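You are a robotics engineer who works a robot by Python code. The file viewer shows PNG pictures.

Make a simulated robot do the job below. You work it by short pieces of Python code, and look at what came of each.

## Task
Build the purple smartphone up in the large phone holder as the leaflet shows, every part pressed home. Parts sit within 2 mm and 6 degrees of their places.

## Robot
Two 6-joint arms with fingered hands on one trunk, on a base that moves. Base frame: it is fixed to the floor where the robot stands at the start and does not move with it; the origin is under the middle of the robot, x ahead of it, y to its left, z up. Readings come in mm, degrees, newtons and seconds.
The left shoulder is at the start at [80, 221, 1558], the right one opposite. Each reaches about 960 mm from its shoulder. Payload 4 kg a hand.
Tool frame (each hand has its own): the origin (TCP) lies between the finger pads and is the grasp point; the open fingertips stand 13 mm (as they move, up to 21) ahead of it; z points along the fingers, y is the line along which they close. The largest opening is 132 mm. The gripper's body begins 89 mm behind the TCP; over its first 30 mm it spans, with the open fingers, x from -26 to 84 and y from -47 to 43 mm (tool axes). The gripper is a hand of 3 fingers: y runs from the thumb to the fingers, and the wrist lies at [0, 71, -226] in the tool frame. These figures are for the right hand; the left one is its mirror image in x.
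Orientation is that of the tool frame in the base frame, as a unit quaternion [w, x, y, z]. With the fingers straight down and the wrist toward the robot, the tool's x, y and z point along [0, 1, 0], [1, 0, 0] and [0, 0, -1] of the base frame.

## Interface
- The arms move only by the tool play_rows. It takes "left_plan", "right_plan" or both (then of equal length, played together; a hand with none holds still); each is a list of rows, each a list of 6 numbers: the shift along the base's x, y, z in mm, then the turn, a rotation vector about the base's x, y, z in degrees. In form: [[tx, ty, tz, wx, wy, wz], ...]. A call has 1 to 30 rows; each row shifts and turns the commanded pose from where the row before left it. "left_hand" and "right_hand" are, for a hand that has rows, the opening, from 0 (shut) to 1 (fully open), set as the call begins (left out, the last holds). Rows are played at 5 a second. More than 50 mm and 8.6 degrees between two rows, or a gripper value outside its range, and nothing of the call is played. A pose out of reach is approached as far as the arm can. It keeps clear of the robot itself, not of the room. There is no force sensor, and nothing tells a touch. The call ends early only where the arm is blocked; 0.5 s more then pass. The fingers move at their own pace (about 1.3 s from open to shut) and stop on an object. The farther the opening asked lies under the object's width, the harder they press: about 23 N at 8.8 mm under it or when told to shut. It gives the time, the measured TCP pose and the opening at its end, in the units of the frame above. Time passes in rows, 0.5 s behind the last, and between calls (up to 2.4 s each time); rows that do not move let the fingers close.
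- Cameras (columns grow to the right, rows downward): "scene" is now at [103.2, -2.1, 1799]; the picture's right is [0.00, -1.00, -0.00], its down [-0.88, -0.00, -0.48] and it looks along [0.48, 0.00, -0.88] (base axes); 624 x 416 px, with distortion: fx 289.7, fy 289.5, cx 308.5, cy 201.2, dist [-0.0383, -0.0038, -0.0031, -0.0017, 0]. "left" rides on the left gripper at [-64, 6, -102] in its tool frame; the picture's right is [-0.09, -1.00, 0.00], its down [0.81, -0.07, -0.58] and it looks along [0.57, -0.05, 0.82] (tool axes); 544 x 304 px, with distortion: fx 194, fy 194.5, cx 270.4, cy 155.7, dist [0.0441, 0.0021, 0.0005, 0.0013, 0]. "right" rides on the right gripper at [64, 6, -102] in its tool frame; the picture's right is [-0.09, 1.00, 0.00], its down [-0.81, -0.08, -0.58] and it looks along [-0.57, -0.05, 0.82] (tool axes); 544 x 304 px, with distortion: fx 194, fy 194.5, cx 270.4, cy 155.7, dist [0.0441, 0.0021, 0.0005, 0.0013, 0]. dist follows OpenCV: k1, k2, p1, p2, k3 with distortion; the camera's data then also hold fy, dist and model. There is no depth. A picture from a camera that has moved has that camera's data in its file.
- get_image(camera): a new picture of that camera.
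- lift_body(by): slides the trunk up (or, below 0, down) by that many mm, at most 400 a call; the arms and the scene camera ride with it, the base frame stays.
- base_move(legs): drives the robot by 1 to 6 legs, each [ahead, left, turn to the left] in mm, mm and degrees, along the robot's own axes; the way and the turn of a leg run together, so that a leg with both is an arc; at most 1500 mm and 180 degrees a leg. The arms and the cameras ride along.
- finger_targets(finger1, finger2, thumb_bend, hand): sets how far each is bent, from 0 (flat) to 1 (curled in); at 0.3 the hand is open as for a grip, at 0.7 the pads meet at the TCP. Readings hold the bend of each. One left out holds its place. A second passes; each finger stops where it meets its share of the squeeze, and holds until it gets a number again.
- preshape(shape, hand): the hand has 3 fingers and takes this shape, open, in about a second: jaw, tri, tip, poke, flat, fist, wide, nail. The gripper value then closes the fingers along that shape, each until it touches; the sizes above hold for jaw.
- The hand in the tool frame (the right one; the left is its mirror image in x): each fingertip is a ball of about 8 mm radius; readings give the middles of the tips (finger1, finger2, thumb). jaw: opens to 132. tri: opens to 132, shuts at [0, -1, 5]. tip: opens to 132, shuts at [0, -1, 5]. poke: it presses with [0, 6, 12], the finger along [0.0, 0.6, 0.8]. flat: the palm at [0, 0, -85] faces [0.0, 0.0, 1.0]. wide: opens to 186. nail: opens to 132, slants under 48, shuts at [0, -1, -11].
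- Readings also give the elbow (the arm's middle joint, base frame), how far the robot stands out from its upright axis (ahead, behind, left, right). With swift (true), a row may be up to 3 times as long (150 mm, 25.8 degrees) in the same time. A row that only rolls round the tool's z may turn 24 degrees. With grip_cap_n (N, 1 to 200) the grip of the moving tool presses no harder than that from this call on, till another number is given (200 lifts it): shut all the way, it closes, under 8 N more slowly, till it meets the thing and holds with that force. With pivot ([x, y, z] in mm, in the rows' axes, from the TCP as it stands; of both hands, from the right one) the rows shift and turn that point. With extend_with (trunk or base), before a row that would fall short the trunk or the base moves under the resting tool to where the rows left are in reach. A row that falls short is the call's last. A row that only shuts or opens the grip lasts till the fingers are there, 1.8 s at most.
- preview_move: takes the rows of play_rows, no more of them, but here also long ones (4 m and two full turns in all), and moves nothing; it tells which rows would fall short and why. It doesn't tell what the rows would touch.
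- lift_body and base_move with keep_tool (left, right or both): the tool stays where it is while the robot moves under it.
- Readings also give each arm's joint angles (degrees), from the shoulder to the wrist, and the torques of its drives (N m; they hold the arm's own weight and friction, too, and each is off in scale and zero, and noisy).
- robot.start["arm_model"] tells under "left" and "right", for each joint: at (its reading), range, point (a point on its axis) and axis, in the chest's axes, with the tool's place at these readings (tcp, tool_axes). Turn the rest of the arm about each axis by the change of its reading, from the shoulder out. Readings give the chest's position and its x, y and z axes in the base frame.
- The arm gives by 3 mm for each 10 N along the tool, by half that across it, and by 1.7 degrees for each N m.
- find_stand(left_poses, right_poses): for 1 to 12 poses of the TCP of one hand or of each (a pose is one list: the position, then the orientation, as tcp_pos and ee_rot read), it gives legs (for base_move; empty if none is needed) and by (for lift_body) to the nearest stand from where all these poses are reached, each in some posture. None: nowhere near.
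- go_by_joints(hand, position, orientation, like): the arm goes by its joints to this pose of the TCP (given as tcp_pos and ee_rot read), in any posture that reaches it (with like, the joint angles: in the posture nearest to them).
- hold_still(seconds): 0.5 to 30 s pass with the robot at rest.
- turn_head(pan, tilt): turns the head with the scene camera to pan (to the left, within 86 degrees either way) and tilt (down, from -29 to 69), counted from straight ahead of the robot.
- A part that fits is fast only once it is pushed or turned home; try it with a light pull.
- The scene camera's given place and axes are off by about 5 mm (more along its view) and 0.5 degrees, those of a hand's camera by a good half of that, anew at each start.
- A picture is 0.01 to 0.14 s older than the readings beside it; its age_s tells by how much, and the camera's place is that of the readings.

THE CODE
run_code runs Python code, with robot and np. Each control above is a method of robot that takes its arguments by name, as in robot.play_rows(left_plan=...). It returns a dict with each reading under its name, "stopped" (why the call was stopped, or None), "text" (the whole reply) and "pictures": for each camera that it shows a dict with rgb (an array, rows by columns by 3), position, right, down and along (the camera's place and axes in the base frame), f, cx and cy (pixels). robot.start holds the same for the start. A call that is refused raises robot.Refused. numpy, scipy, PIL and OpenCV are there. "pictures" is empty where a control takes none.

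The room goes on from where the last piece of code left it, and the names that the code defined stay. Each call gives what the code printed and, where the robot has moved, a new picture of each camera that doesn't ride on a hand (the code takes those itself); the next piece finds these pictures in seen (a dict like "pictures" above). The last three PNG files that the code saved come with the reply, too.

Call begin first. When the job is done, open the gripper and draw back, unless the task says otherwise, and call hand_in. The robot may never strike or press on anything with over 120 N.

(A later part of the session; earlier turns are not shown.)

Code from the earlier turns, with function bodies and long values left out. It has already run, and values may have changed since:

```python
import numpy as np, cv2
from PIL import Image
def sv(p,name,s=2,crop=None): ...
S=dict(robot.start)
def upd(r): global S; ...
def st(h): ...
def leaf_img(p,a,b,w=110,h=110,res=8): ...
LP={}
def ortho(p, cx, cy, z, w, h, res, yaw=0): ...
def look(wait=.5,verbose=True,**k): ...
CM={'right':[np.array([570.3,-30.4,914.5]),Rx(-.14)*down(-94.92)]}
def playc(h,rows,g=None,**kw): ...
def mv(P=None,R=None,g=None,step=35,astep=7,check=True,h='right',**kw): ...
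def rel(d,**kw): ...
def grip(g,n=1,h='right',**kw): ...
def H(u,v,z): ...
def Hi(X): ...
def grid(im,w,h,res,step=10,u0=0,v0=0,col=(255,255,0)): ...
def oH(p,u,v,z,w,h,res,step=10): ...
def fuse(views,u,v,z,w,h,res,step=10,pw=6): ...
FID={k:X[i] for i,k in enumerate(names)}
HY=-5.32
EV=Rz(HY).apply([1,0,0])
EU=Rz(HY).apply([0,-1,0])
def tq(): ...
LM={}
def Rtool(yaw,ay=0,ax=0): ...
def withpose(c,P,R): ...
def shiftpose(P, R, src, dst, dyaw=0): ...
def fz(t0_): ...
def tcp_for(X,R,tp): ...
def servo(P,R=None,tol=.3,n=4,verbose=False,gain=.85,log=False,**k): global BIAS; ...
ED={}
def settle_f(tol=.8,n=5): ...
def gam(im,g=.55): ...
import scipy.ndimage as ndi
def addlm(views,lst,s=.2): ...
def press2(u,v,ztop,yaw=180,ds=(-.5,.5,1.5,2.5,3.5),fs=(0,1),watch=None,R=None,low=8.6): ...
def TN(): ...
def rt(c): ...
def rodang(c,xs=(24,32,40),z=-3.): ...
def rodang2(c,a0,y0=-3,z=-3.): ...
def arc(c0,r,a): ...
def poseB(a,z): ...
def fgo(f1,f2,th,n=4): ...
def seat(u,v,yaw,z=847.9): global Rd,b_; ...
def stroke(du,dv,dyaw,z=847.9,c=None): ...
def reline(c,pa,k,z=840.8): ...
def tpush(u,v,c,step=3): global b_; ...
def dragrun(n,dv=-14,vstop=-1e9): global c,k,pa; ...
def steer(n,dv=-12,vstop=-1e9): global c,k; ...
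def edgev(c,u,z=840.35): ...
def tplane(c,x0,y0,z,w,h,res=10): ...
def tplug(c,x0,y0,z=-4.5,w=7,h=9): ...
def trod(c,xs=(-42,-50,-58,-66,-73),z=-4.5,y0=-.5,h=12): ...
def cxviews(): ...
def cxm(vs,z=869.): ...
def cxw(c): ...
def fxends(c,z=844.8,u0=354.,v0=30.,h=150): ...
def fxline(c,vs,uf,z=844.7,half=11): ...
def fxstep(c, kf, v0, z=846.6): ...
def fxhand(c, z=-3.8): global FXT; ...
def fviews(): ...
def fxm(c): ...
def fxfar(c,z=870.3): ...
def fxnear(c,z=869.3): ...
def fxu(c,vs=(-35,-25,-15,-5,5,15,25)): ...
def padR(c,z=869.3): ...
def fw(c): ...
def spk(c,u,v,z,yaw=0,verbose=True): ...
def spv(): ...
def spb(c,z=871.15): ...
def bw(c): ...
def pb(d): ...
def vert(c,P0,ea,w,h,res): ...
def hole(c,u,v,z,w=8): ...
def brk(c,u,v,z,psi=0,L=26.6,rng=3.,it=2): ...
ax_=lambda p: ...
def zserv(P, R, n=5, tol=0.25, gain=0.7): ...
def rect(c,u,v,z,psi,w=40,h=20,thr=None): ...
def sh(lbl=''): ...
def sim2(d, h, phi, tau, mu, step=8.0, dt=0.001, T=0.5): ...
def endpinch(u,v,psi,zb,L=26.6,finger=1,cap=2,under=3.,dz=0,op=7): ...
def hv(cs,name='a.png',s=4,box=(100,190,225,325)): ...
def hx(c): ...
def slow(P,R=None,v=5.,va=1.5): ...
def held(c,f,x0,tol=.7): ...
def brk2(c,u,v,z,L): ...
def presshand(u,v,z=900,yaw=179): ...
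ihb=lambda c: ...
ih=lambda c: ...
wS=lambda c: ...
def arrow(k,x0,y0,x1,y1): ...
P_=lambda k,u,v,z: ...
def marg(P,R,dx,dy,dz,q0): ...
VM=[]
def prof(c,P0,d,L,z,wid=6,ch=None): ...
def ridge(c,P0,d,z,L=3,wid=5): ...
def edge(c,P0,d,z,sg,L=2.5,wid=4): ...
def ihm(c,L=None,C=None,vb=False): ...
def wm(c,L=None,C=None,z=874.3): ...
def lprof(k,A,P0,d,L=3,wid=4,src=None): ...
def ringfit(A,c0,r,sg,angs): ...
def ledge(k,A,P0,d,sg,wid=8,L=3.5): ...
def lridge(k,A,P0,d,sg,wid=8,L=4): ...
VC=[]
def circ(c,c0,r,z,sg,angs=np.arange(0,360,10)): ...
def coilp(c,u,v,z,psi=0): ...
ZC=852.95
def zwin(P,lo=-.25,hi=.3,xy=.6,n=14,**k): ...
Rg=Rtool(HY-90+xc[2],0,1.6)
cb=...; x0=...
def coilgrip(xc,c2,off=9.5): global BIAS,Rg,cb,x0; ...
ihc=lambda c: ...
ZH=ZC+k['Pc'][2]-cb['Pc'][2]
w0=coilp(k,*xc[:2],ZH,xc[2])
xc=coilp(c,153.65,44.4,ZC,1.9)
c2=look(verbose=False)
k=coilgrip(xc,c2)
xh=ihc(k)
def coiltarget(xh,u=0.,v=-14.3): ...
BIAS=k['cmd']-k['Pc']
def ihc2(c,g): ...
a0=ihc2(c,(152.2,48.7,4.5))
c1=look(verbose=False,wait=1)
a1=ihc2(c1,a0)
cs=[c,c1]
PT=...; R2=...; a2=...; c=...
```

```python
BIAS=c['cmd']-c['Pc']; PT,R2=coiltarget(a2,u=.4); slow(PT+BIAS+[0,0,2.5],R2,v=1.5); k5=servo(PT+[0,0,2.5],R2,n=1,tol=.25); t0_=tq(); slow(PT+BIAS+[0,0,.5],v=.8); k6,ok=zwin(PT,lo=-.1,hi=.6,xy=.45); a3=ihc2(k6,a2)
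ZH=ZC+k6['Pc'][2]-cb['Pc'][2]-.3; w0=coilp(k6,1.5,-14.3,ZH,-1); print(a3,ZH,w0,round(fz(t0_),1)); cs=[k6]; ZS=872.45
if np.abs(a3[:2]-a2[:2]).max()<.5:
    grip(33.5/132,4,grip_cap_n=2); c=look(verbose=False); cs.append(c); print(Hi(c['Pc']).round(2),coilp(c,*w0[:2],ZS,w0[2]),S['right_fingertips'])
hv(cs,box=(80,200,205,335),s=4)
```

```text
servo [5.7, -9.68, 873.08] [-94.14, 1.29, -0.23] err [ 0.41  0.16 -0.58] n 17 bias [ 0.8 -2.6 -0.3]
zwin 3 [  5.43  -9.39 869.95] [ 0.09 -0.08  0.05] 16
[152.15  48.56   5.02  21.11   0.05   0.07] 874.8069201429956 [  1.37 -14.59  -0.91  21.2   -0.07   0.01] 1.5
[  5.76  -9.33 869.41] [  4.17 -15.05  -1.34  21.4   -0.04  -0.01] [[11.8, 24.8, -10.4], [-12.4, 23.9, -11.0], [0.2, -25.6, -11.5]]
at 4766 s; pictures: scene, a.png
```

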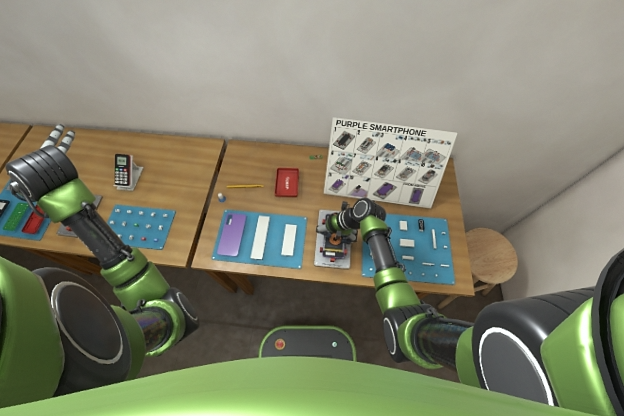

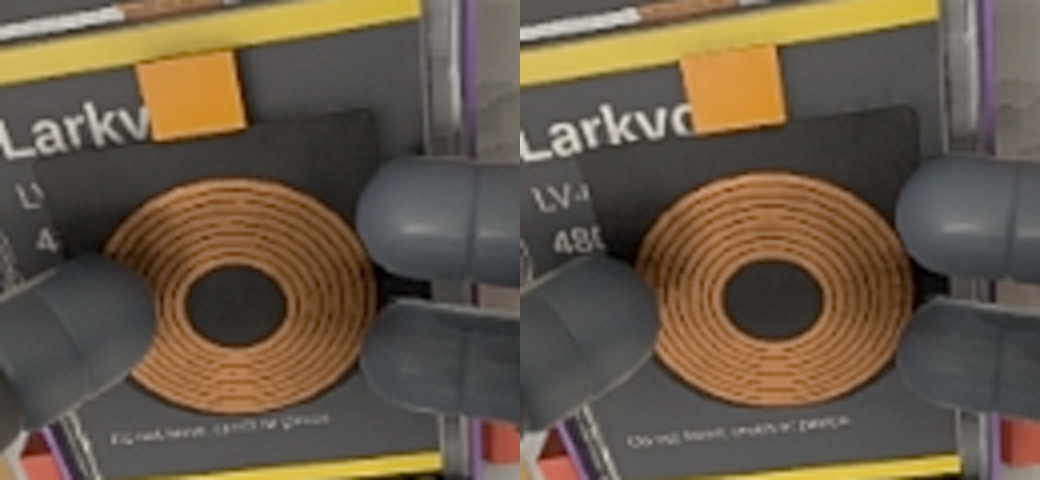

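```python
rel([0,0,.5],check=False); cs=[]
for i in range(7):
    c=look(verbose=False,wait=0); w=coilp(c,*w0[:2] if i else (4.2,-14.3),ZS+1,-1); w0=w; print(Hi(c['Pc']).round(2),w)
    if w[0]<.1: break
    rel(-EU*min(1.,w[0]+.3)+EV*np.clip((-14.3-w[1])*.3,-.2,.2),step=1,check=False)
cs.append(c); hv(cs,box=(80,200,205,335),s=4)
```

```text
[  5.74  -9.33 869.36] [  4.33 -14.35  -1.35  21.17  -0.04  -0.01]
[  5.29  -9.39 869.76] [  3.81 -14.69  -1.35  21.26  -0.03   0.01]
[  4.39  -8.6  870.11] [  2.86 -14.14  -1.26  21.34  -0.05  -0.  ]
[  3.07  -9.17 869.54] [  1.63 -14.3   -1.35  21.22  -0.04  -0.02]
[  2.76  -9.04 869.49] [  1.33 -14.14  -1.35  21.21  -0.04  -0.01]
[  0.7   -9.65 869.47] [ -0.73 -14.73  -1.35  21.21  -0.05  -0.  ]
at 4770 s; pictures: scene, a.png
```

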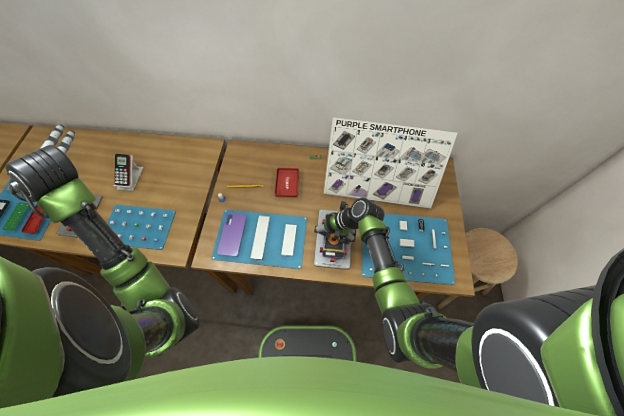

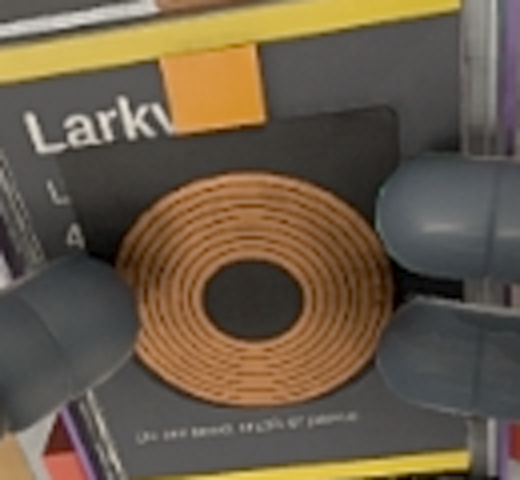

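```python
grip(40/132,3,grip_cap_n=200); c=look(verbose=False); w=coilp(c,0,-14.6,ZS,-1); print(Hi(c['Pc']).round(2),w,S['right_fingertips']); hv([c],box=(80,200,205,335),s=4)
```

```text
[  0.51  -9.53 869.4 ] [ -0.59 -14.35  -0.83  21.2   -0.02  -0.03] [[11.8, 28.5, -11.1], [-12.4, 27.9, -11.1], [0.0, -29.1, -11.9]]
at 4771 s; pictures: scene, a.png
```

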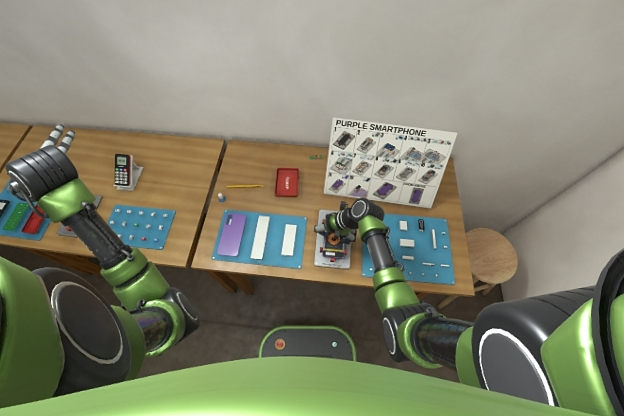

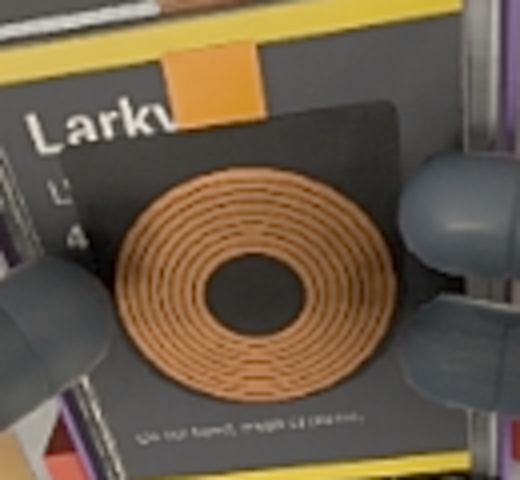

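```python
rel([0,0,10],step=3,check=False); c=look(verbose=False); print(coilp(c,0,-14.6,ZS,-1))
c=presshand(-20,-10,yaw=-100); wc=lambda c:np.round(circ(c,(-.5,-14.4),21.2,ZS,-1,np.arange(70,260,8))[0],2); print(coilp(c,0,-14.6,ZS,-1),wc(c))
o=press2(3,-14,ZS,yaw=-100,fs=(0,),ds=(0,1,1.8,2.6,3.3),watch=wc); rel([0,0,6],step=3); c=look(verbose=False); print(wc(o[0]),wc(c)); mv(H(0,-10,895)+BIAS,HY-90); c=look(verbose=False); print(coilp(c,0,-14.6,ZS,-1))
```

```text
[ -0.54 -14.35  -0.74  21.17  -0.02  -0.01]
fingers [0.52, 0.0, 0.17] [[12.7, 38.0, 6.0], [-11.5, 104.2, -13.1], [0.3, -85.8, -0.5]]
[ -0.61 -14.23  -0.83  21.22   0.    -0.09] [ -0.58 -14.32]
servo [-36.91, -18.74, 895.25] [-99.93, 0.12, 0.05] err [-0.52 -0.36 -0.2 ] n 14 bias [ 1.  -2.1 -0.4]
servo [-36.78, -18.67, 888.98] [-99.92, 0.11, 0.06] err [-0.57 -0.22  0.07] n 13 bias [ 0.4 -2.4  0. ]
 d 0.0 [ 0.12 -0.53  0.73] 13 F -0.4 [[12.7, 38.0, 6.0]] [ -0.59 -14.35]
 d 1.0 [ 0.27  0.31 -0.23] 12 F -1.2 [[12.7, 38.0, 6.0]] [ -0.66 -14.32]
 d 1.8 [-0.12  0.16 -1.7 ] 13 F 0.1 [[12.4, 36.9, 4.0]] [ -2.09 -14.35]
 d 2.6 [-0.49  0.42 -2.09] 13 F 0.3 [[11.7, 40.6, 4.0]] [ -0.77 -14.37]
 d 3.3 [1.2  0.29 0.36] 13 F 2.1 [[11.8, 38.2, 7.6]] [  0.74 -14.45]
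[ -0.64 -14.27] [ -2.53 -14.81]
[ -2.59 -14.75   1.43  21.2   -0.01  -0.08]
at 4795 s; pictures: scene
```

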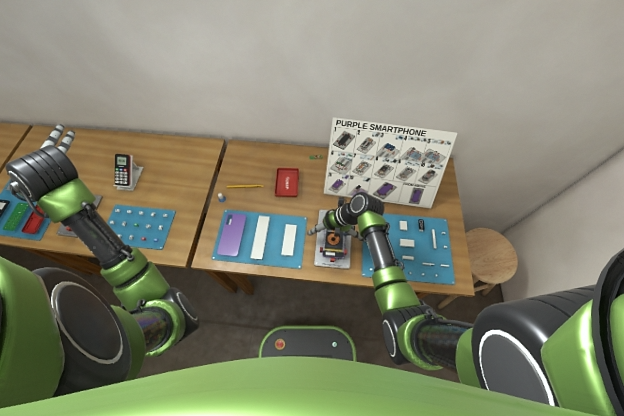

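```python
upd(robot.preshape(shape='jaw',hand='right')); grip(0,7,grip_cap_n=200); settle_f(); print(S['right_fingertips'])
Rp=Rtool(HY-90); Pp=H(-2.6,-16,886.6)
def tabp(c,g,z=872.4):
    # pose from the tab and the far arc of the ring
    c0=circ(c,g[:2],21.2,z+.05,-1,np.r_[np.arange(55,170,6)])[0]; X=H(*(np.array(g[:2])+ax_(90+g[2])*33),z); im=ortho(c,X[0],X[1],z,24,20,10,HY).astype(np.float32); m=((im[...,0]-im[...,2])>70)&(im[...,1]<.8*im[...,0]); lab,n=ndi.label(ndi.binary_opening(m,iterations=4)); l=lab[100,120]
    if l==0: return np.r_[c0,np.nan,np.nan].round(2)
    yy,xx=np.nonzero(lab==l); t=Hi(X)[:2]+[(xx.mean()+.5)/10-12,10-(yy.mean()+.5)/10]; return np.r_[c0,t].round(2)
g=[-2.6,-14.75,1.4]; c=servo(Pp+[0,0,6],Rp,n=2); print(tabp(c,g)); mv(Pp+BIAS+[0,0,2],Rp,step=2,check=False); c=servo(Pp+[0,0,2],Rp,n=1); t0_=tq(); b_=BIAS.copy()
for d in (1.,.3,-.4,-1.):
    mv(Pp+b_+[0,0,d],step=1,check=False); c=look(verbose=False,wait=0); F=fz(t0_); print(d,Hi(c['Pc']).round(2),round(F,1),tabp(c,g))
    if F>1.5: break
hv([c],box=(80,200,205,335),s=5)
```

```text
[[12.5, -0.3, 4.3], [-11.7, 0.0, 2.9], [0.6, -2.3, 1.3]]
servo [-2.36, -15.04, 892.21] [-89.65, 0.34, 0.08] err [-0.93  0.33  0.39] n 9 bias [ 0.1 -2.1  0.1]
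[ -2.56 -14.66  -3.44  18.59]
servo [-2.85, -15.92, 888.66] [-90.19, -0.18, 0.15] err [-0.1  -0.24 -0.06] n 11 bias [ 0.  -2.3  0. ]
1.0 [ -2.87 -15.94 888.63] 0.3 [ -2.56 -14.7   -3.47  18.6 ]
0.3 [ -2.54 -15.94 888.14] -0.1 [ -2.59 -14.71  -3.46  18.59]
-0.4 [ -2.59 -16.01 887.41] -0.6 [ -2.58 -14.83  -3.5   18.61]
-1.0 [ -2.51 -16.01 886.69] 0.2 [ -2.58 -14.74  -3.5   18.62]
at 4809 s; pictures: scene, a.png
```

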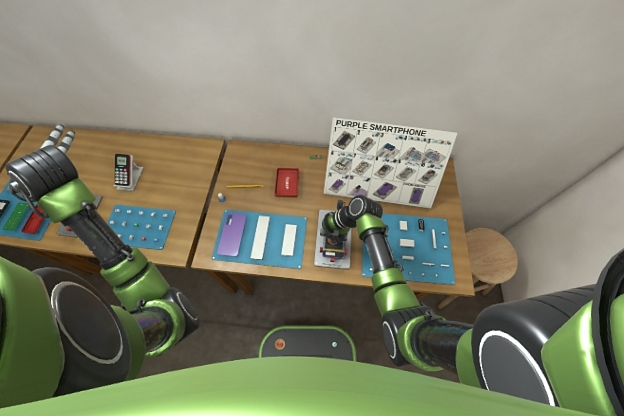

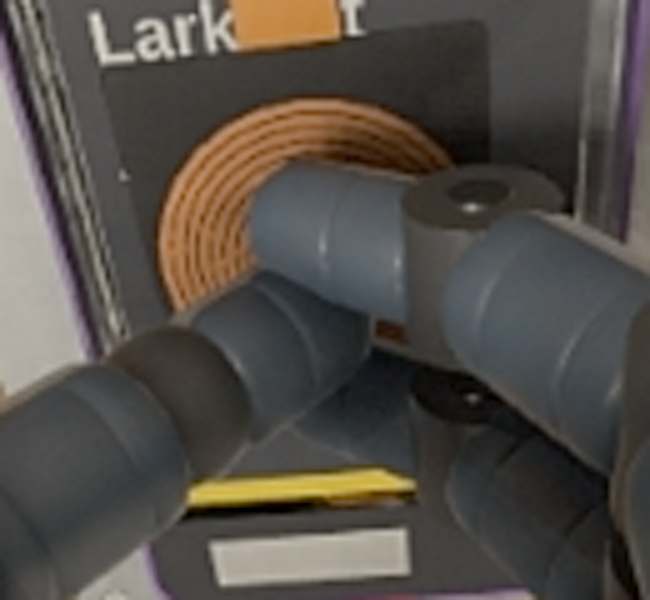

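```python
for i in range(6):
    rel([0,0,-.55],step=1,check=False); c=look(verbose=False,wait=0); F=fz(t0_); print(Hi(c['cmd']-b_).round(2),Hi(c['Pc']).round(2),round(F,1),tabp(c,g),S['right_fingertips'])
    if F>1.8: break
```

```text
[ -2.6  -16.   885.05] [ -2.28 -16.12 886.28] -0.1 [ -2.58 -14.8   -3.49  18.58] [[12.5, -0.3, 4.3], [-11.7, 0.0, 2.9], [0.6, -2.3, 1.3]]
[ -2.6 -16.  884.5] [ -2.92 -16.22 885.66] 0.1 [ -2.64 -14.59  -3.5   18.66] [[12.5, -0.3, 4.3], [-11.7, 0.0, 2.9], [0.6, -2.3, 1.3]]
[ -2.6  -16.   883.95] [ -2.45 -16.23 885.24] -0.2 [ -2.6  -14.85  -3.48  18.63] [[12.5, -0.3, 4.3], [-11.7, 0.0, 2.9], [0.6, -2.3, 1.3]]
[ -2.6 -16.  883.4] [ -2.21 -16.33 884.74] -0.4 [ -2.6  -14.78  -3.48  18.63] [[12.5, -0.3, 4.3], [-11.7, 0.0, 2.9], [0.6, -2.3, 1.3]]
[ -2.6  -16.   882.85] [ -2.79 -16.51 884.42] -0.1 [ -2.9  -14.9   -3.81  18.52] [[12.5, -0.3, 4.3], [-11.7, 0.0, 2.9], [0.6, -2.3, 1.3]]
[ -2.6 -16.  882.3] [ -2.53 -16.48 884.21] 2.5 [ -2.85 -14.77  -3.75  18.62] [[11.7, 0.3, 3.4], [-11.7, 0.0, 2.9], [0.6, -2.3, 1.3]]
at 4810 s; pictures: scene
```

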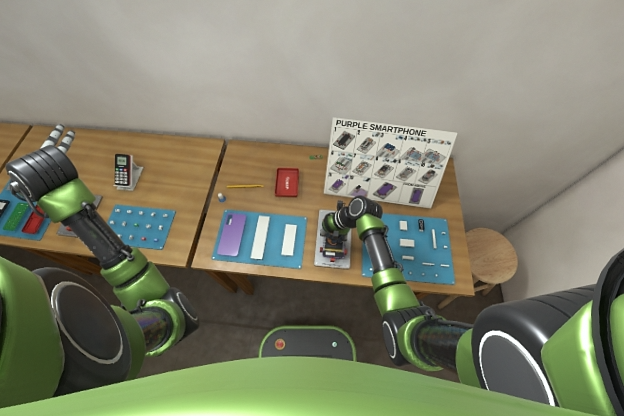

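```python
def cstep(d,lbl=''):
    global c,g
    rel(d,step=1,check=False); c=look(verbose=False,wait=0); t=tabp(c,g); g=[t[0],t[1],g[2]]; F=fz(t0_); print(lbl,Hi(c['Pc']).round(2),round(F,1),t); return t,F
for i in range(6):
    t,F=cstep(EU*.65,'slide')
    if t[0]>-.8: break
for i in range(5):
    t,F=cstep([0,0,-.5],'press')
    if F>5.5: break
cstep([0,0,1.5],'ease'); cstep([0,0,2],'ease'); cstep([0,0,3],'up'); print(tabp(look(verbose=False),g))
```

```text
slide [ -2.45 -16.43 884.06] 4.1 [ -2.85 -14.72  -3.8   18.67]
slide [ -2.23 -16.35 884.02] 4.4 [ -2.75 -14.62  -3.71  18.67]
slide [ -1.24 -16.2  883.99] 4.1 [ -1.94 -14.47  -2.96  18.84]
slide [ -0.76 -16.12 883.99] 3.1 [ -1.49 -14.33  -2.44  18.94]
slide [ -0.24 -16.11 883.88] 5.1 [ -1.11 -14.3   -2.09  19.  ]
slide [ -0.13 -16.07 883.84] 5.7 [ -1.02 -14.25  -2.03  18.99]
press [ -0.07 -16.09 883.86] 6.6 [ -1.04 -14.24  -2.    18.97]
ease [  0.61 -16.11 883.92] 1.0 [ -0.22 -14.26  -1.19  18.98]
ease [  1.28 -16.12 885.64] -0.2 [  0.36 -14.42  -0.55  18.86]
up [  1.07 -16.33 888.79] -0.4 [  0.38 -14.47  -0.6   18.96]
[  0.45 -14.46  -0.52  18.96]
at 4816 s; pictures: scene
```

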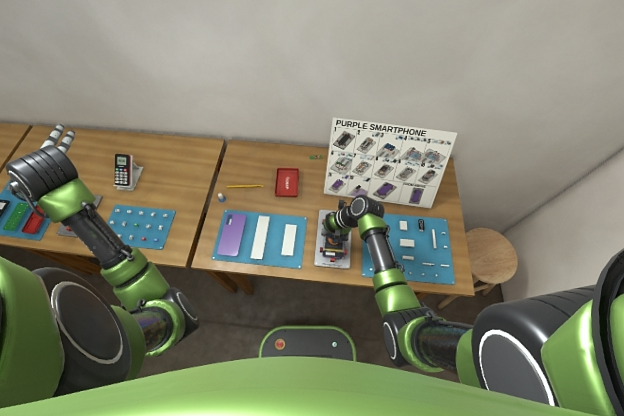

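```python
t0_=tq(); cstep([0,0,-3],'down')
for i in range(6):
    t,F=cstep([0,0,-.45],'down')
    if c['Pc'][2]<884.35 or F>2: break
for i in range(3): cstep(EV*.6,'slide')
cstep([0,0,2],'ease'); cstep([0,0,3],'up'); print(tabp(look(verbose=False),g))
```

```text
down [  1.31 -16.4  886.79] -0.9 [  0.37 -14.36  -0.55  18.94]
down [  1.31 -16.37 886.51] -1.3 [  0.38 -14.4   -0.57  18.9 ]
down [  1.2  -16.37 885.56] -1.3 [  0.27 -14.41  -0.64  18.99]
down [  0.97 -16.44 885.33] -1.0 [  0.42 -14.48  -0.57  18.94]
down [  1.35 -16.51 884.76] -1.7 [  0.33 -14.35  -0.58  18.9 ]
down [  1.28 -16.52 884.19] 0.7 [  0.06 -14.25  -0.82  18.96]
slide [  1.24 -16.2  883.97] 0.3 [ -0.02 -13.99  -1.05  19.3 ]
slide [  1.34 -15.76 884.09] 0.9 [  0.01 -13.58  -0.97  19.71]
slide [  1.4 -15.2 884. ] 1.3 [  0.05 -13.02  -0.94  20.29]
ease [  1.34 -14.99 885.46] -0.3 [  0.3  -10.93  -0.72  22.29]
up [  1.51 -15.13 887.66] -0.6 [  0.26 -10.81  -0.78  22.28]
[  0.28 -10.88  -0.79  22.32]
at 4823 s; pictures: scene
```

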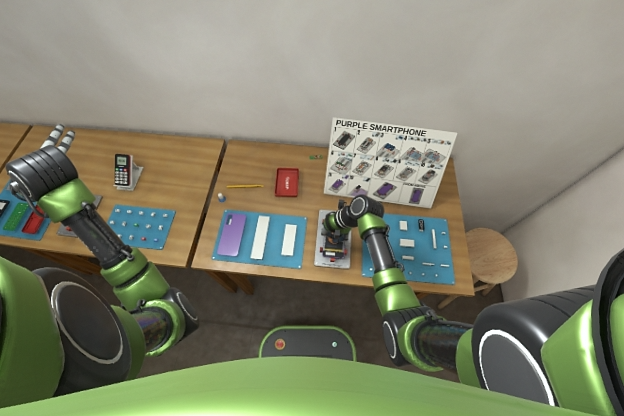

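```python
rel(EV*3.5-EU*.8,step=2,check=False); t0_=tq(); cstep([0,0,-2.5],'down')
for i in range(9):
    t,F=cstep([0,0,-.5],'down')
    if F>4: break
cstep([0,0,.9],'ease')
for i in range(3): cstep(-EV*.5,'slide')
cstep([0,0,2],'ease'); cstep([0,0,3],'up'); rel([0,0,8],step=4); grip(70/132,5); c=look(verbose=False); print(coilp(c,.3,-10.9,ZS,1.5),wm(c,z=873))
Image.fromarray(grid(gam(oH(c,0,-8,872.5,90,110,8,0),.8),90,110,8,10,0,-8)).save('a.png')
```

```text
down [  0.94 -11.97 886.88] -1.3 [  0.31 -11.22  -0.72  22.17]
down [  0.34 -10.92 886.09] -1.3 [  0.34 -11.11  -0.74  22.2 ]
down [  0.84 -11.08 885.7 ] -0.1 [  0.32 -11.09  -0.76  22.22]
down [  0.93 -11.25 885.64] -1.4 [  0.34 -11.22  -0.78  22.17]
down [  0.37 -11.26 885.05] -1.7 [  0.37 -11.08  -0.74  22.23]
down [  0.77 -11.29 884.58] -0.2 [  0.29 -11.1   -0.78  22.22]
down [  0.98 -11.39 884.29] -0.6 [  0.29 -11.02  -0.74  22.22]
down [  0.87 -11.34 884.13] -0.5 [  0.33 -11.02  -0.72  22.21]
down [  0.82 -11.32 884.05] -0.6 [  0.31 -10.99  -0.74  22.24]
down [  0.77 -11.32 884.02] 0.1 [  0.3  -11.07  -0.73  22.21]
ease [  0.75 -11.31 883.98] 0.6 [  0.3  -11.04  -0.73  22.22]
slide [  0.37 -11.09 883.99] 0.4 [  0.23 -11.04  -0.79  22.2 ]
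slide [  0.38 -11.09 884.03] 1.0 [  0.25 -11.02  -0.76  22.22]
slide [  0.5  -11.14 884.06] 1.7 [  0.3  -11.17  -0.76  22.19]
ease [  0.46 -12.54 884.21] -1.0 [  0.34 -11.    -0.71  22.28]
up [  0.55 -12.98 887.5 ] 0.2 [  0.29 -11.    -0.81  22.26]
[  0.28 -10.89   1.76  21.22  -0.02  -0.06] [  0.17   0.29 872.69  -0.13   0.22  -0.04]
at 4834 s; pictures: scene, a.png
```

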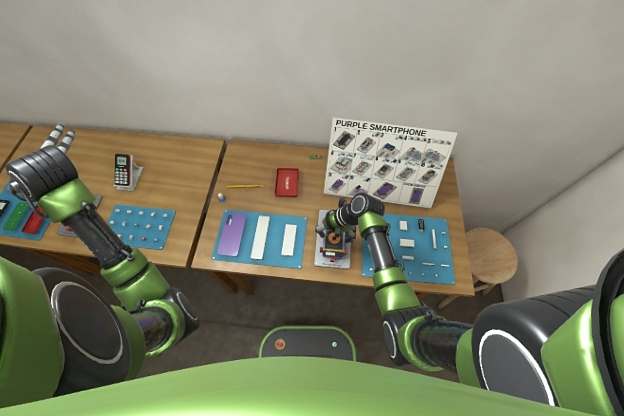

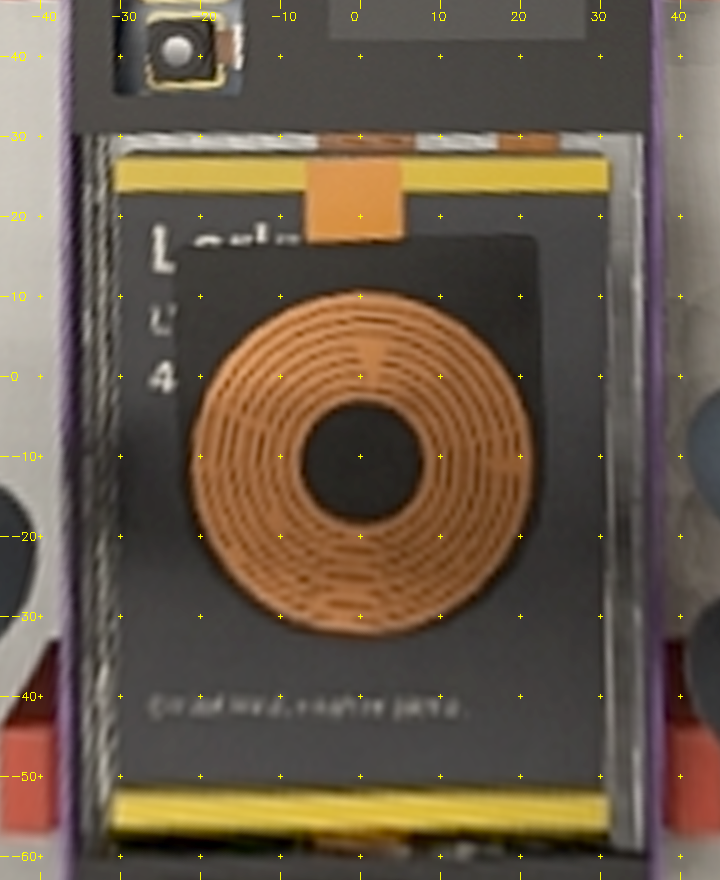

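```python
Image.fromarray(np.hstack([leaf_img(*LP[k],w=100,h=110,res=5) for k in ['11','12','A']])).save('a.png')
Image.fromarray(gam(fuse(VM[3:],-367,-25,853.2,120,200,4,10),.7)).save('b.png')
Image.fromarray(gam(fuse(VC,321.6,81.5,854,60,70,10,5),.7)).save('c.png')
st('right'); print(S['robot x, y, heading'])
```

```text
right t 4834.3 [606.5 -35.8 895.2] rv [ -0.2   0.  -95.5] gap 68.8 J [-8.1, 2.1, 0.0, 79.9, 40.2, -74.9, 95.6] chestz 1580.5
[132.0, 55.9, 0.3]
at 4834 s; pictures: a.png, b.png, c.png
```

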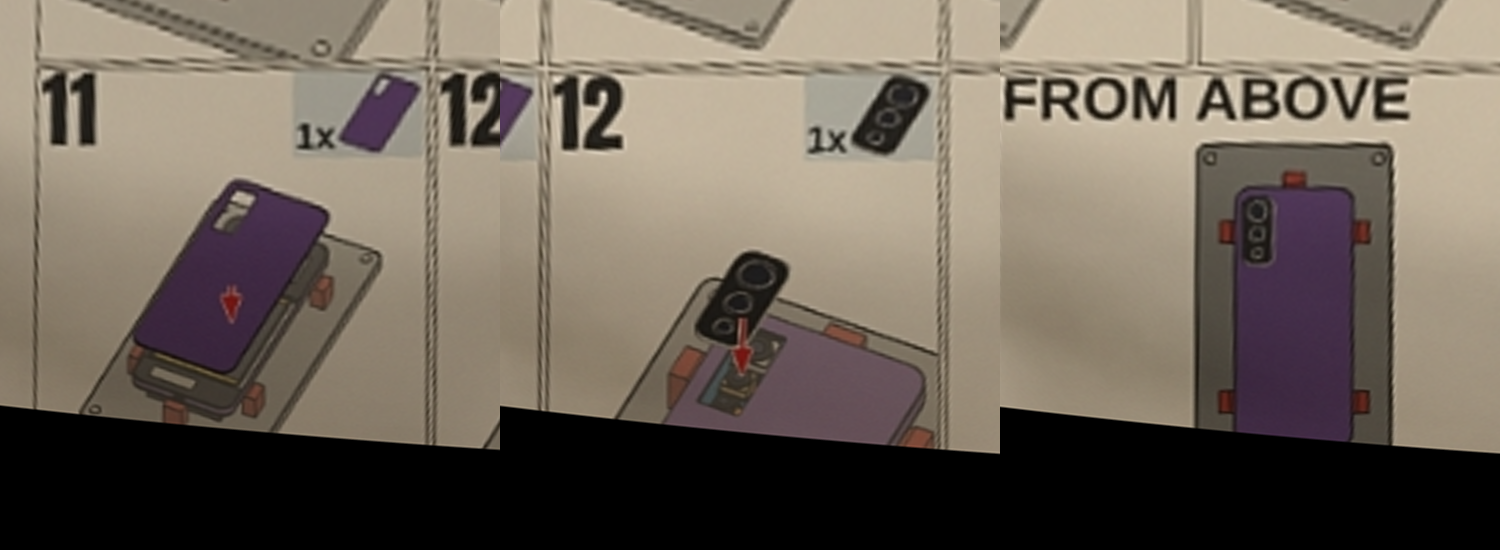

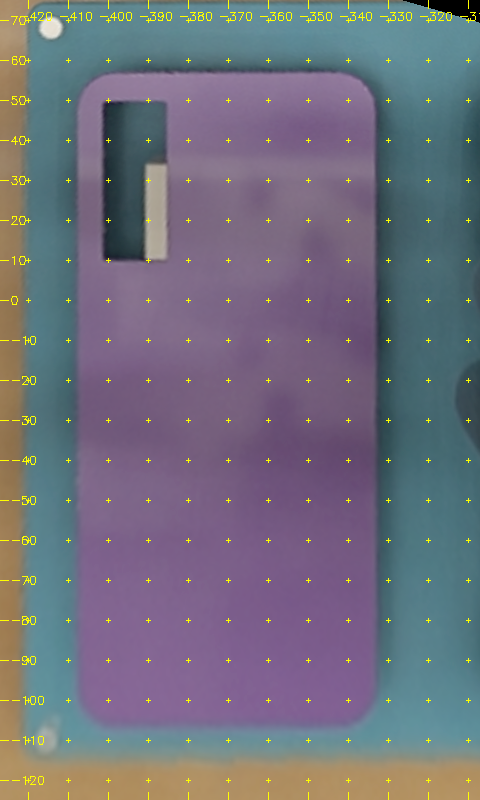

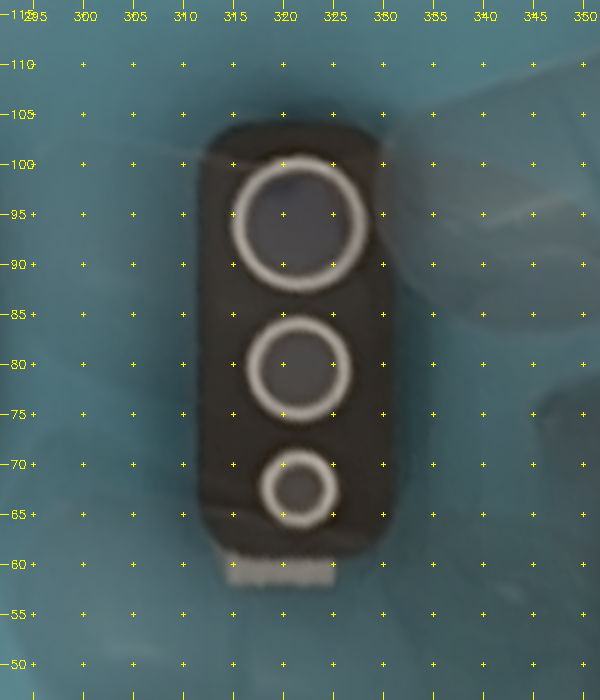

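```python
import linecache
idx=[]
for i in range(380,560):
    L=linecache.getlines('code%d'%i)
    if L and any(('VM' in l or 'MC2' in l or 'ML2' in l or 'ML' in l) for l in L): idx.append(i)
print(idx)
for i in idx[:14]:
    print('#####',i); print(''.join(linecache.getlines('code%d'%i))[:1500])
```

```text
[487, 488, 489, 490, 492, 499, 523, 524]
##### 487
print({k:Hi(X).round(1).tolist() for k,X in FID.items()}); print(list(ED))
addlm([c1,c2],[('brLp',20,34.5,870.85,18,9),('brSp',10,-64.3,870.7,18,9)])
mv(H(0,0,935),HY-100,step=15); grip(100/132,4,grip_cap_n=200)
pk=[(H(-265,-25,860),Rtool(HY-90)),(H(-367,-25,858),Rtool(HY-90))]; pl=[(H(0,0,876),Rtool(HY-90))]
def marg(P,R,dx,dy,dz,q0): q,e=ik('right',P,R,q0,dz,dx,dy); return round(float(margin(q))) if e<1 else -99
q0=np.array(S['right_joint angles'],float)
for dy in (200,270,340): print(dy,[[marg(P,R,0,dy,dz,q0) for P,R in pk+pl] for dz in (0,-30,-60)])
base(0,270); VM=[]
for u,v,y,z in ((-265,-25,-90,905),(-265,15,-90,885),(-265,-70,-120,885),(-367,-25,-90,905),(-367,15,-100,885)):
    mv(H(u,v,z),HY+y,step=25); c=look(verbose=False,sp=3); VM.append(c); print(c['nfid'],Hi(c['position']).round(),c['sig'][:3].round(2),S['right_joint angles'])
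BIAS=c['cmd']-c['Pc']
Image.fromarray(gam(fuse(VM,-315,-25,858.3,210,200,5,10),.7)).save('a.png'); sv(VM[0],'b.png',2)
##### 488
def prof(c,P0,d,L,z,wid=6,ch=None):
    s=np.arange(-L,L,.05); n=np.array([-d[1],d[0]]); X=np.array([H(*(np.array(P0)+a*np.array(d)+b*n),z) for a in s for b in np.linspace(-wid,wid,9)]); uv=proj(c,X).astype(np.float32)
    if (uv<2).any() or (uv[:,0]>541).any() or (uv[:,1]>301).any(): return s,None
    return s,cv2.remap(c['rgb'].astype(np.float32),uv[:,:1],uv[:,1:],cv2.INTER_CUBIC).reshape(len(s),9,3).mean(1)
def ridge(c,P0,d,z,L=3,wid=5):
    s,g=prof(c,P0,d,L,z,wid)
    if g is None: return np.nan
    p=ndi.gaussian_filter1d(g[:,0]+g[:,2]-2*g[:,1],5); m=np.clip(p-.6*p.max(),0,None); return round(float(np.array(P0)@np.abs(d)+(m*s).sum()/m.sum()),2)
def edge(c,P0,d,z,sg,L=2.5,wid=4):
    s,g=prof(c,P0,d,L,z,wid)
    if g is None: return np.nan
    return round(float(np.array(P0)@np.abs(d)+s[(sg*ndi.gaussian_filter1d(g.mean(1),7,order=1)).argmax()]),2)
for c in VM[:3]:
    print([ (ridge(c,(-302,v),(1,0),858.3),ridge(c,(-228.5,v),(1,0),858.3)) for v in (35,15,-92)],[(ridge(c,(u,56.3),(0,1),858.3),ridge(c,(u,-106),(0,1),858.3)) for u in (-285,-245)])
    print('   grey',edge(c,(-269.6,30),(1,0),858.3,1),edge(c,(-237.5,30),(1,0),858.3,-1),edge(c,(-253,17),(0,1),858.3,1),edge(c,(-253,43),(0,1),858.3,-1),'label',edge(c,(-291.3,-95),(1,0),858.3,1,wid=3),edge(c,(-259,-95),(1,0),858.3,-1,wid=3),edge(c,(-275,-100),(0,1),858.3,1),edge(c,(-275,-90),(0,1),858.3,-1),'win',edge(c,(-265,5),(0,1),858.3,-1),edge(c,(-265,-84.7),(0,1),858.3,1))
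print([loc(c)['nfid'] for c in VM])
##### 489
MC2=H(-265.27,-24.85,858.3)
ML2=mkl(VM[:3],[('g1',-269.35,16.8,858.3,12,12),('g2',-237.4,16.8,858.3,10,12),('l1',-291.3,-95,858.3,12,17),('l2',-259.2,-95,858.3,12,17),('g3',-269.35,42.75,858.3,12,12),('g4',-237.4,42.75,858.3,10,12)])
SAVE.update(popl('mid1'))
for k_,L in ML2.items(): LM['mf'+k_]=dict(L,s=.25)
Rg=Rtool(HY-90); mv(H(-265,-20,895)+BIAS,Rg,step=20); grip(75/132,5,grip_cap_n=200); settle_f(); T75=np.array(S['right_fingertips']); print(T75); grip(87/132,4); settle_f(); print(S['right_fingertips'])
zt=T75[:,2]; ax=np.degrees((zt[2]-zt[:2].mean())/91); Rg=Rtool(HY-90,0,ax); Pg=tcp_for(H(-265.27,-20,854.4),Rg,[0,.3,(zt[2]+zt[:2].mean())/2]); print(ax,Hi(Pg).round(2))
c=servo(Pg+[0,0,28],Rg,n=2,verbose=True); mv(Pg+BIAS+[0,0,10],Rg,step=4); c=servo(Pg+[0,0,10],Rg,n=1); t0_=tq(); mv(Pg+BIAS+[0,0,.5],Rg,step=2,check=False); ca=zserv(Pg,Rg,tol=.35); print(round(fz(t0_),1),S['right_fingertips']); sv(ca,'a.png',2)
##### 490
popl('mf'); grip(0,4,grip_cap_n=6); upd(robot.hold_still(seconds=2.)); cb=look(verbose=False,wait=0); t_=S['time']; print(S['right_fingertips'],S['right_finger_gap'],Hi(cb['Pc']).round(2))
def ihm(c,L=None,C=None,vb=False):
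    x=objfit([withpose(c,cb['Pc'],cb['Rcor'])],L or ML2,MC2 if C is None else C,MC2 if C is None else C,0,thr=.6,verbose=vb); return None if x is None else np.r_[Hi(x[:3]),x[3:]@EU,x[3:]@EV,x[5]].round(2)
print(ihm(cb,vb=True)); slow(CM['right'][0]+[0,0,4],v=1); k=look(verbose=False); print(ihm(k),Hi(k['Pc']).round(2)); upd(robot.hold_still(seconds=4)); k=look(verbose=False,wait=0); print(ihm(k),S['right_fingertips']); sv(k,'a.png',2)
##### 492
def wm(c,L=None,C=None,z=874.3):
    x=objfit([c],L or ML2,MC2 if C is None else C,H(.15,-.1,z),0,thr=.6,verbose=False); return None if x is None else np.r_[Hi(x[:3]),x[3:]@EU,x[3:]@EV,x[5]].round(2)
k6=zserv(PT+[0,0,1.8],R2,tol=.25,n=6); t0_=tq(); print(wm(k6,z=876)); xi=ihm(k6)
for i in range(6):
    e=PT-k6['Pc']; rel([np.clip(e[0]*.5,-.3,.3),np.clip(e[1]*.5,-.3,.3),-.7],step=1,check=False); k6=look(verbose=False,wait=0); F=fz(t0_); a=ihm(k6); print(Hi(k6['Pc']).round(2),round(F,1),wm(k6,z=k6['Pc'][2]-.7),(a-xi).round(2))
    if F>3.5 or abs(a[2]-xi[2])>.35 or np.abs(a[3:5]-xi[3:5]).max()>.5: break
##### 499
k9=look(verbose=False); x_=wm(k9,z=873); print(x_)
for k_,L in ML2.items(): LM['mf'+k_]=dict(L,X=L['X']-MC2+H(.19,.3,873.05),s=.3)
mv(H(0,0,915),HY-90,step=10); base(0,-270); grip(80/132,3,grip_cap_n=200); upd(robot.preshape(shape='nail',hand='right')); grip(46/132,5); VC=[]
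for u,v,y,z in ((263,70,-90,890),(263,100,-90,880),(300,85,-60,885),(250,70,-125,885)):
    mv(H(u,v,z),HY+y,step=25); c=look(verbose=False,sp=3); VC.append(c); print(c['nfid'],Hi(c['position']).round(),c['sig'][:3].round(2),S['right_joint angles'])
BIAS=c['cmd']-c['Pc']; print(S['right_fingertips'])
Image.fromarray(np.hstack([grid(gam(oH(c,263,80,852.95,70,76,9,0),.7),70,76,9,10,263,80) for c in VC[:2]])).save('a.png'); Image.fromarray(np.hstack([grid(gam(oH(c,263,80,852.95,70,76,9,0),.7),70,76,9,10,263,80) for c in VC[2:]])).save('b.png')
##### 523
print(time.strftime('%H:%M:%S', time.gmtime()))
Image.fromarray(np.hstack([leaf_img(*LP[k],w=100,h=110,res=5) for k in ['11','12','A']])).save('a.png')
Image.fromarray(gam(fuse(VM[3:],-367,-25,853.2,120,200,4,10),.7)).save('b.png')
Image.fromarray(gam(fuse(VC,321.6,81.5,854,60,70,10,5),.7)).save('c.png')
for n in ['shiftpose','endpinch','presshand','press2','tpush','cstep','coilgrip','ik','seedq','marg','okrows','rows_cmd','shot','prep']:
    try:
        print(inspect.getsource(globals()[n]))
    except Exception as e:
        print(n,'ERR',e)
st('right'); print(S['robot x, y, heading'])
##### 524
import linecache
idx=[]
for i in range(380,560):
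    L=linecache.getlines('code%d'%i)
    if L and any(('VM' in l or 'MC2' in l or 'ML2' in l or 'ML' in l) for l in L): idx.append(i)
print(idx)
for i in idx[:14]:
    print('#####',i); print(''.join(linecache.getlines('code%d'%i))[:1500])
at 4834 s; pictures: none, as the robot has not moved
```

```python
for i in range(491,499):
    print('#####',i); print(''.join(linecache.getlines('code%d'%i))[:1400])
print({k:Hi(X).round(1).tolist() for k,X in FID.items()}); print(list(ED)); print({k:Hi(L['X']).round(1).tolist() for k,L in LM.items()})
sv(VM[3],'a.png',2); sv(VM[4],'b.png',2); sv(VM[2],'c.png',2)
```

```text
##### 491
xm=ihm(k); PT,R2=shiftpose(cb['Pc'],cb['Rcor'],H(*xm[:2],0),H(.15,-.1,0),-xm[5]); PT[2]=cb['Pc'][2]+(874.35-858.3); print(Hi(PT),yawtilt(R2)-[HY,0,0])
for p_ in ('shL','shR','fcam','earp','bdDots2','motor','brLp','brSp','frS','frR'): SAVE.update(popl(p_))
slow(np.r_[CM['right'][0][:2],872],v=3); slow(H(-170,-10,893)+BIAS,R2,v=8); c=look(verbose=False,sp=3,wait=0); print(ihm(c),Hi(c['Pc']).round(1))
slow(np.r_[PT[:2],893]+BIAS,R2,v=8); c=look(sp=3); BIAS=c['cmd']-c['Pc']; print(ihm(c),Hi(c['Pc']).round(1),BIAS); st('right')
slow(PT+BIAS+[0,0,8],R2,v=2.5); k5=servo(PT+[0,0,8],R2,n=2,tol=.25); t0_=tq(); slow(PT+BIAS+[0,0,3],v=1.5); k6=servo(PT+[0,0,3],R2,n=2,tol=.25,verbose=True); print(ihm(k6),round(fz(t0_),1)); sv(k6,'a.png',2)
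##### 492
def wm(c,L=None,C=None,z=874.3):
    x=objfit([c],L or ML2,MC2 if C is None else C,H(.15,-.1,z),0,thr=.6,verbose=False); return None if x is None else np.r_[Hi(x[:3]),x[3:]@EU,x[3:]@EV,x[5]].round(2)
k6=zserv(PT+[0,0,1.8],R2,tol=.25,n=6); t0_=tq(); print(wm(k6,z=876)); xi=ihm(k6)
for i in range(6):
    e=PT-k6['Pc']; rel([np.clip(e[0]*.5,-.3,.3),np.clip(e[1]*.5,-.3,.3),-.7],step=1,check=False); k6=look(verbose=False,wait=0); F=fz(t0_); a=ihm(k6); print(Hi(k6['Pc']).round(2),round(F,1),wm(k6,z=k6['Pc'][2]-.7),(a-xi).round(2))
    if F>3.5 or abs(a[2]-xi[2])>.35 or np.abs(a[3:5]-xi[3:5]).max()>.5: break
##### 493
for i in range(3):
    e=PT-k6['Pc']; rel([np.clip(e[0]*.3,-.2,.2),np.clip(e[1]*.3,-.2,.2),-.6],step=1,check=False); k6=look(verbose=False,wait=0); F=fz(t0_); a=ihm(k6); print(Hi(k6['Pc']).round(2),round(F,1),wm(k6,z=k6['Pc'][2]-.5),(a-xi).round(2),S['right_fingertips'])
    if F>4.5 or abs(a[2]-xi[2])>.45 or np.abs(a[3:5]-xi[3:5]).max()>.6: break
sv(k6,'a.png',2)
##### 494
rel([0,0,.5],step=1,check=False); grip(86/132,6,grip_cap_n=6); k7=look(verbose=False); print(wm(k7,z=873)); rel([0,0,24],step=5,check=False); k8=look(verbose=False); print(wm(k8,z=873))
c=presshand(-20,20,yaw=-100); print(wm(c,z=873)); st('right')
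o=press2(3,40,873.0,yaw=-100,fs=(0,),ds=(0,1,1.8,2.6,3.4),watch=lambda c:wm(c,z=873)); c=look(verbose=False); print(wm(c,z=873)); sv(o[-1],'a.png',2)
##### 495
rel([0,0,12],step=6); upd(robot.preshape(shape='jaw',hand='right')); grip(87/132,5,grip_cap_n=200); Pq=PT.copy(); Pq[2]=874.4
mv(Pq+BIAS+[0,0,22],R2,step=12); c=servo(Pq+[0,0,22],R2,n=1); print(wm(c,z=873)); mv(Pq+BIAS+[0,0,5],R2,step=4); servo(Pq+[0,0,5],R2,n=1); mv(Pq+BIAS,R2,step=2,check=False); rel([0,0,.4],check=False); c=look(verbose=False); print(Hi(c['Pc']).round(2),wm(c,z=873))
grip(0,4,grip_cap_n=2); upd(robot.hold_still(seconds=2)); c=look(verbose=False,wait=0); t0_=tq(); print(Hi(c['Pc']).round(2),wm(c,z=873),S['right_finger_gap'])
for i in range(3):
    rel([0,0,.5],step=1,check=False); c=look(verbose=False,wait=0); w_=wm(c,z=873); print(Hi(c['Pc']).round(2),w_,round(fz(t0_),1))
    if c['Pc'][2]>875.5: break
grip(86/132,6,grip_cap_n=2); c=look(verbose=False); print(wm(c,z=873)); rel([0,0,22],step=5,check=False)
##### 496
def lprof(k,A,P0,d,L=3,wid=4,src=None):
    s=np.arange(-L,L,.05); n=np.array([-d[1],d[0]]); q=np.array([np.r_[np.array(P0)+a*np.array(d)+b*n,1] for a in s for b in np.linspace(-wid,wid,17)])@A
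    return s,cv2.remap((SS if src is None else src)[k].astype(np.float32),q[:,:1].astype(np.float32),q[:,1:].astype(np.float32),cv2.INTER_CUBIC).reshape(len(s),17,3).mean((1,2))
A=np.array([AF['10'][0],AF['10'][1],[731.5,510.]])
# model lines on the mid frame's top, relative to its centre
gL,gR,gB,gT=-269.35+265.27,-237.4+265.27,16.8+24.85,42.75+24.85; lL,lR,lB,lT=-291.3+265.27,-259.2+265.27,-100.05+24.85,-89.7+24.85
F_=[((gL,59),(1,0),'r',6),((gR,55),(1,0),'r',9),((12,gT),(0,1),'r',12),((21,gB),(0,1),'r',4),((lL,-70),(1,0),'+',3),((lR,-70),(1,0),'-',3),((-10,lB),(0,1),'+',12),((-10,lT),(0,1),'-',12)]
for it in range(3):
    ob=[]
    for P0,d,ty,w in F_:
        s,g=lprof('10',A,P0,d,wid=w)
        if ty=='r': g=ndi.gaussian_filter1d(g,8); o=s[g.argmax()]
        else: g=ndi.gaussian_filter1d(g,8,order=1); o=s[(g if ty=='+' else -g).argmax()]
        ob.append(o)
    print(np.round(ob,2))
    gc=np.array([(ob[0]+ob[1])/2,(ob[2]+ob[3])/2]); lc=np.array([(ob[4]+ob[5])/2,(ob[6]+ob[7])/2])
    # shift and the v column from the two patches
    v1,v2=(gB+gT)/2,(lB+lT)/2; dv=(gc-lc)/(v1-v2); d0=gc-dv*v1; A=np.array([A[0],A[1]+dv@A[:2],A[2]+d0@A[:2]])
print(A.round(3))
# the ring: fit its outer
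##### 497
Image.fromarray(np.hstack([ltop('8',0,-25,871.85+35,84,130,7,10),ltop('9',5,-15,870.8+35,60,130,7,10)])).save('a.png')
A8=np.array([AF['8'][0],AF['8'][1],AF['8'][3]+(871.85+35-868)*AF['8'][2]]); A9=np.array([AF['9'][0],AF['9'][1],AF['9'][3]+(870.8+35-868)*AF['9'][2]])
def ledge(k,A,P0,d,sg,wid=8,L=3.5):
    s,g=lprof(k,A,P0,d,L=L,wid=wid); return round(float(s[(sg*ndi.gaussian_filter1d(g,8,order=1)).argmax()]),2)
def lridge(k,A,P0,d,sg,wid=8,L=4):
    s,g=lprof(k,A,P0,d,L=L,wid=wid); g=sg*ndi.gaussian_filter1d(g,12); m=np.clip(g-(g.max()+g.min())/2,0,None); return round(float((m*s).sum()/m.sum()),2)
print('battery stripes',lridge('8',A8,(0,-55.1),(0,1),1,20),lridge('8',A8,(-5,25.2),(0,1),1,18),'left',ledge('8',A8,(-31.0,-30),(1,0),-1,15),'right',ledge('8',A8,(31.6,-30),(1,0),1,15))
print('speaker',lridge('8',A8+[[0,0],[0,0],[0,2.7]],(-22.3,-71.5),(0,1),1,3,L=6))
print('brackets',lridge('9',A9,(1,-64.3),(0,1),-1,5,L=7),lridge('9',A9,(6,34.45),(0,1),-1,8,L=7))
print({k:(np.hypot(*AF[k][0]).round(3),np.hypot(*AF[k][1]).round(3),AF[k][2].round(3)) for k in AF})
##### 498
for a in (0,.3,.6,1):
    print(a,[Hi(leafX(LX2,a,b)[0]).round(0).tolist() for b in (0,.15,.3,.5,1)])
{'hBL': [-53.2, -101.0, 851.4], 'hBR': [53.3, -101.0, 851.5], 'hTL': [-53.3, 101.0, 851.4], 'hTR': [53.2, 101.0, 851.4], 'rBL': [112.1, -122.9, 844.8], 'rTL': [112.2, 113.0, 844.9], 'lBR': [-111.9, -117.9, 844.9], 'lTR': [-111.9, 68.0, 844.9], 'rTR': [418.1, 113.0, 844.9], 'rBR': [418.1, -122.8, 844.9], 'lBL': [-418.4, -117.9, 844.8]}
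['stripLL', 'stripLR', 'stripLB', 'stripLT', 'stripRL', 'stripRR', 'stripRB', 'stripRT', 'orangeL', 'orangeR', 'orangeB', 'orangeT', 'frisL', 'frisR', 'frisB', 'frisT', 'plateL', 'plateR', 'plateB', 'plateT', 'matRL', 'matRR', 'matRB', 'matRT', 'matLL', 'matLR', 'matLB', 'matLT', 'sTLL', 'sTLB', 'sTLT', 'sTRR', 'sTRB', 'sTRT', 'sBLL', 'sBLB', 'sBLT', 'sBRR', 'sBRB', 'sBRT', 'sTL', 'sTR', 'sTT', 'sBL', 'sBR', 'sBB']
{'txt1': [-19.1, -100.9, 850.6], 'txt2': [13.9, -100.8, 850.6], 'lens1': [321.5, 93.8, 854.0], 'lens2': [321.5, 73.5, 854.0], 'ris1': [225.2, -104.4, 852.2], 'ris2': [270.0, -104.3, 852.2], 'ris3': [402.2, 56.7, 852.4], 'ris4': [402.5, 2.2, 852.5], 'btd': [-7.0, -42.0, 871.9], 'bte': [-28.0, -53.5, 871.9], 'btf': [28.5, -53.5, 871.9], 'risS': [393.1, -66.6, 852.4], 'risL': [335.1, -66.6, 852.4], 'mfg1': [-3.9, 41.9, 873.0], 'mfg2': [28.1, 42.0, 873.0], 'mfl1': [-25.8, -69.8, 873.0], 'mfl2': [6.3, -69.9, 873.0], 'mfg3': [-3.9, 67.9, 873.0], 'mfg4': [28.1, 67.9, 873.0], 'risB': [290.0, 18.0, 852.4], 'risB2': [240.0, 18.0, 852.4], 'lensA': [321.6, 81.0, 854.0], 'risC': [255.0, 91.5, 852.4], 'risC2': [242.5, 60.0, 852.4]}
at 4834 s; pictures: a.png, b.png, c.png
```

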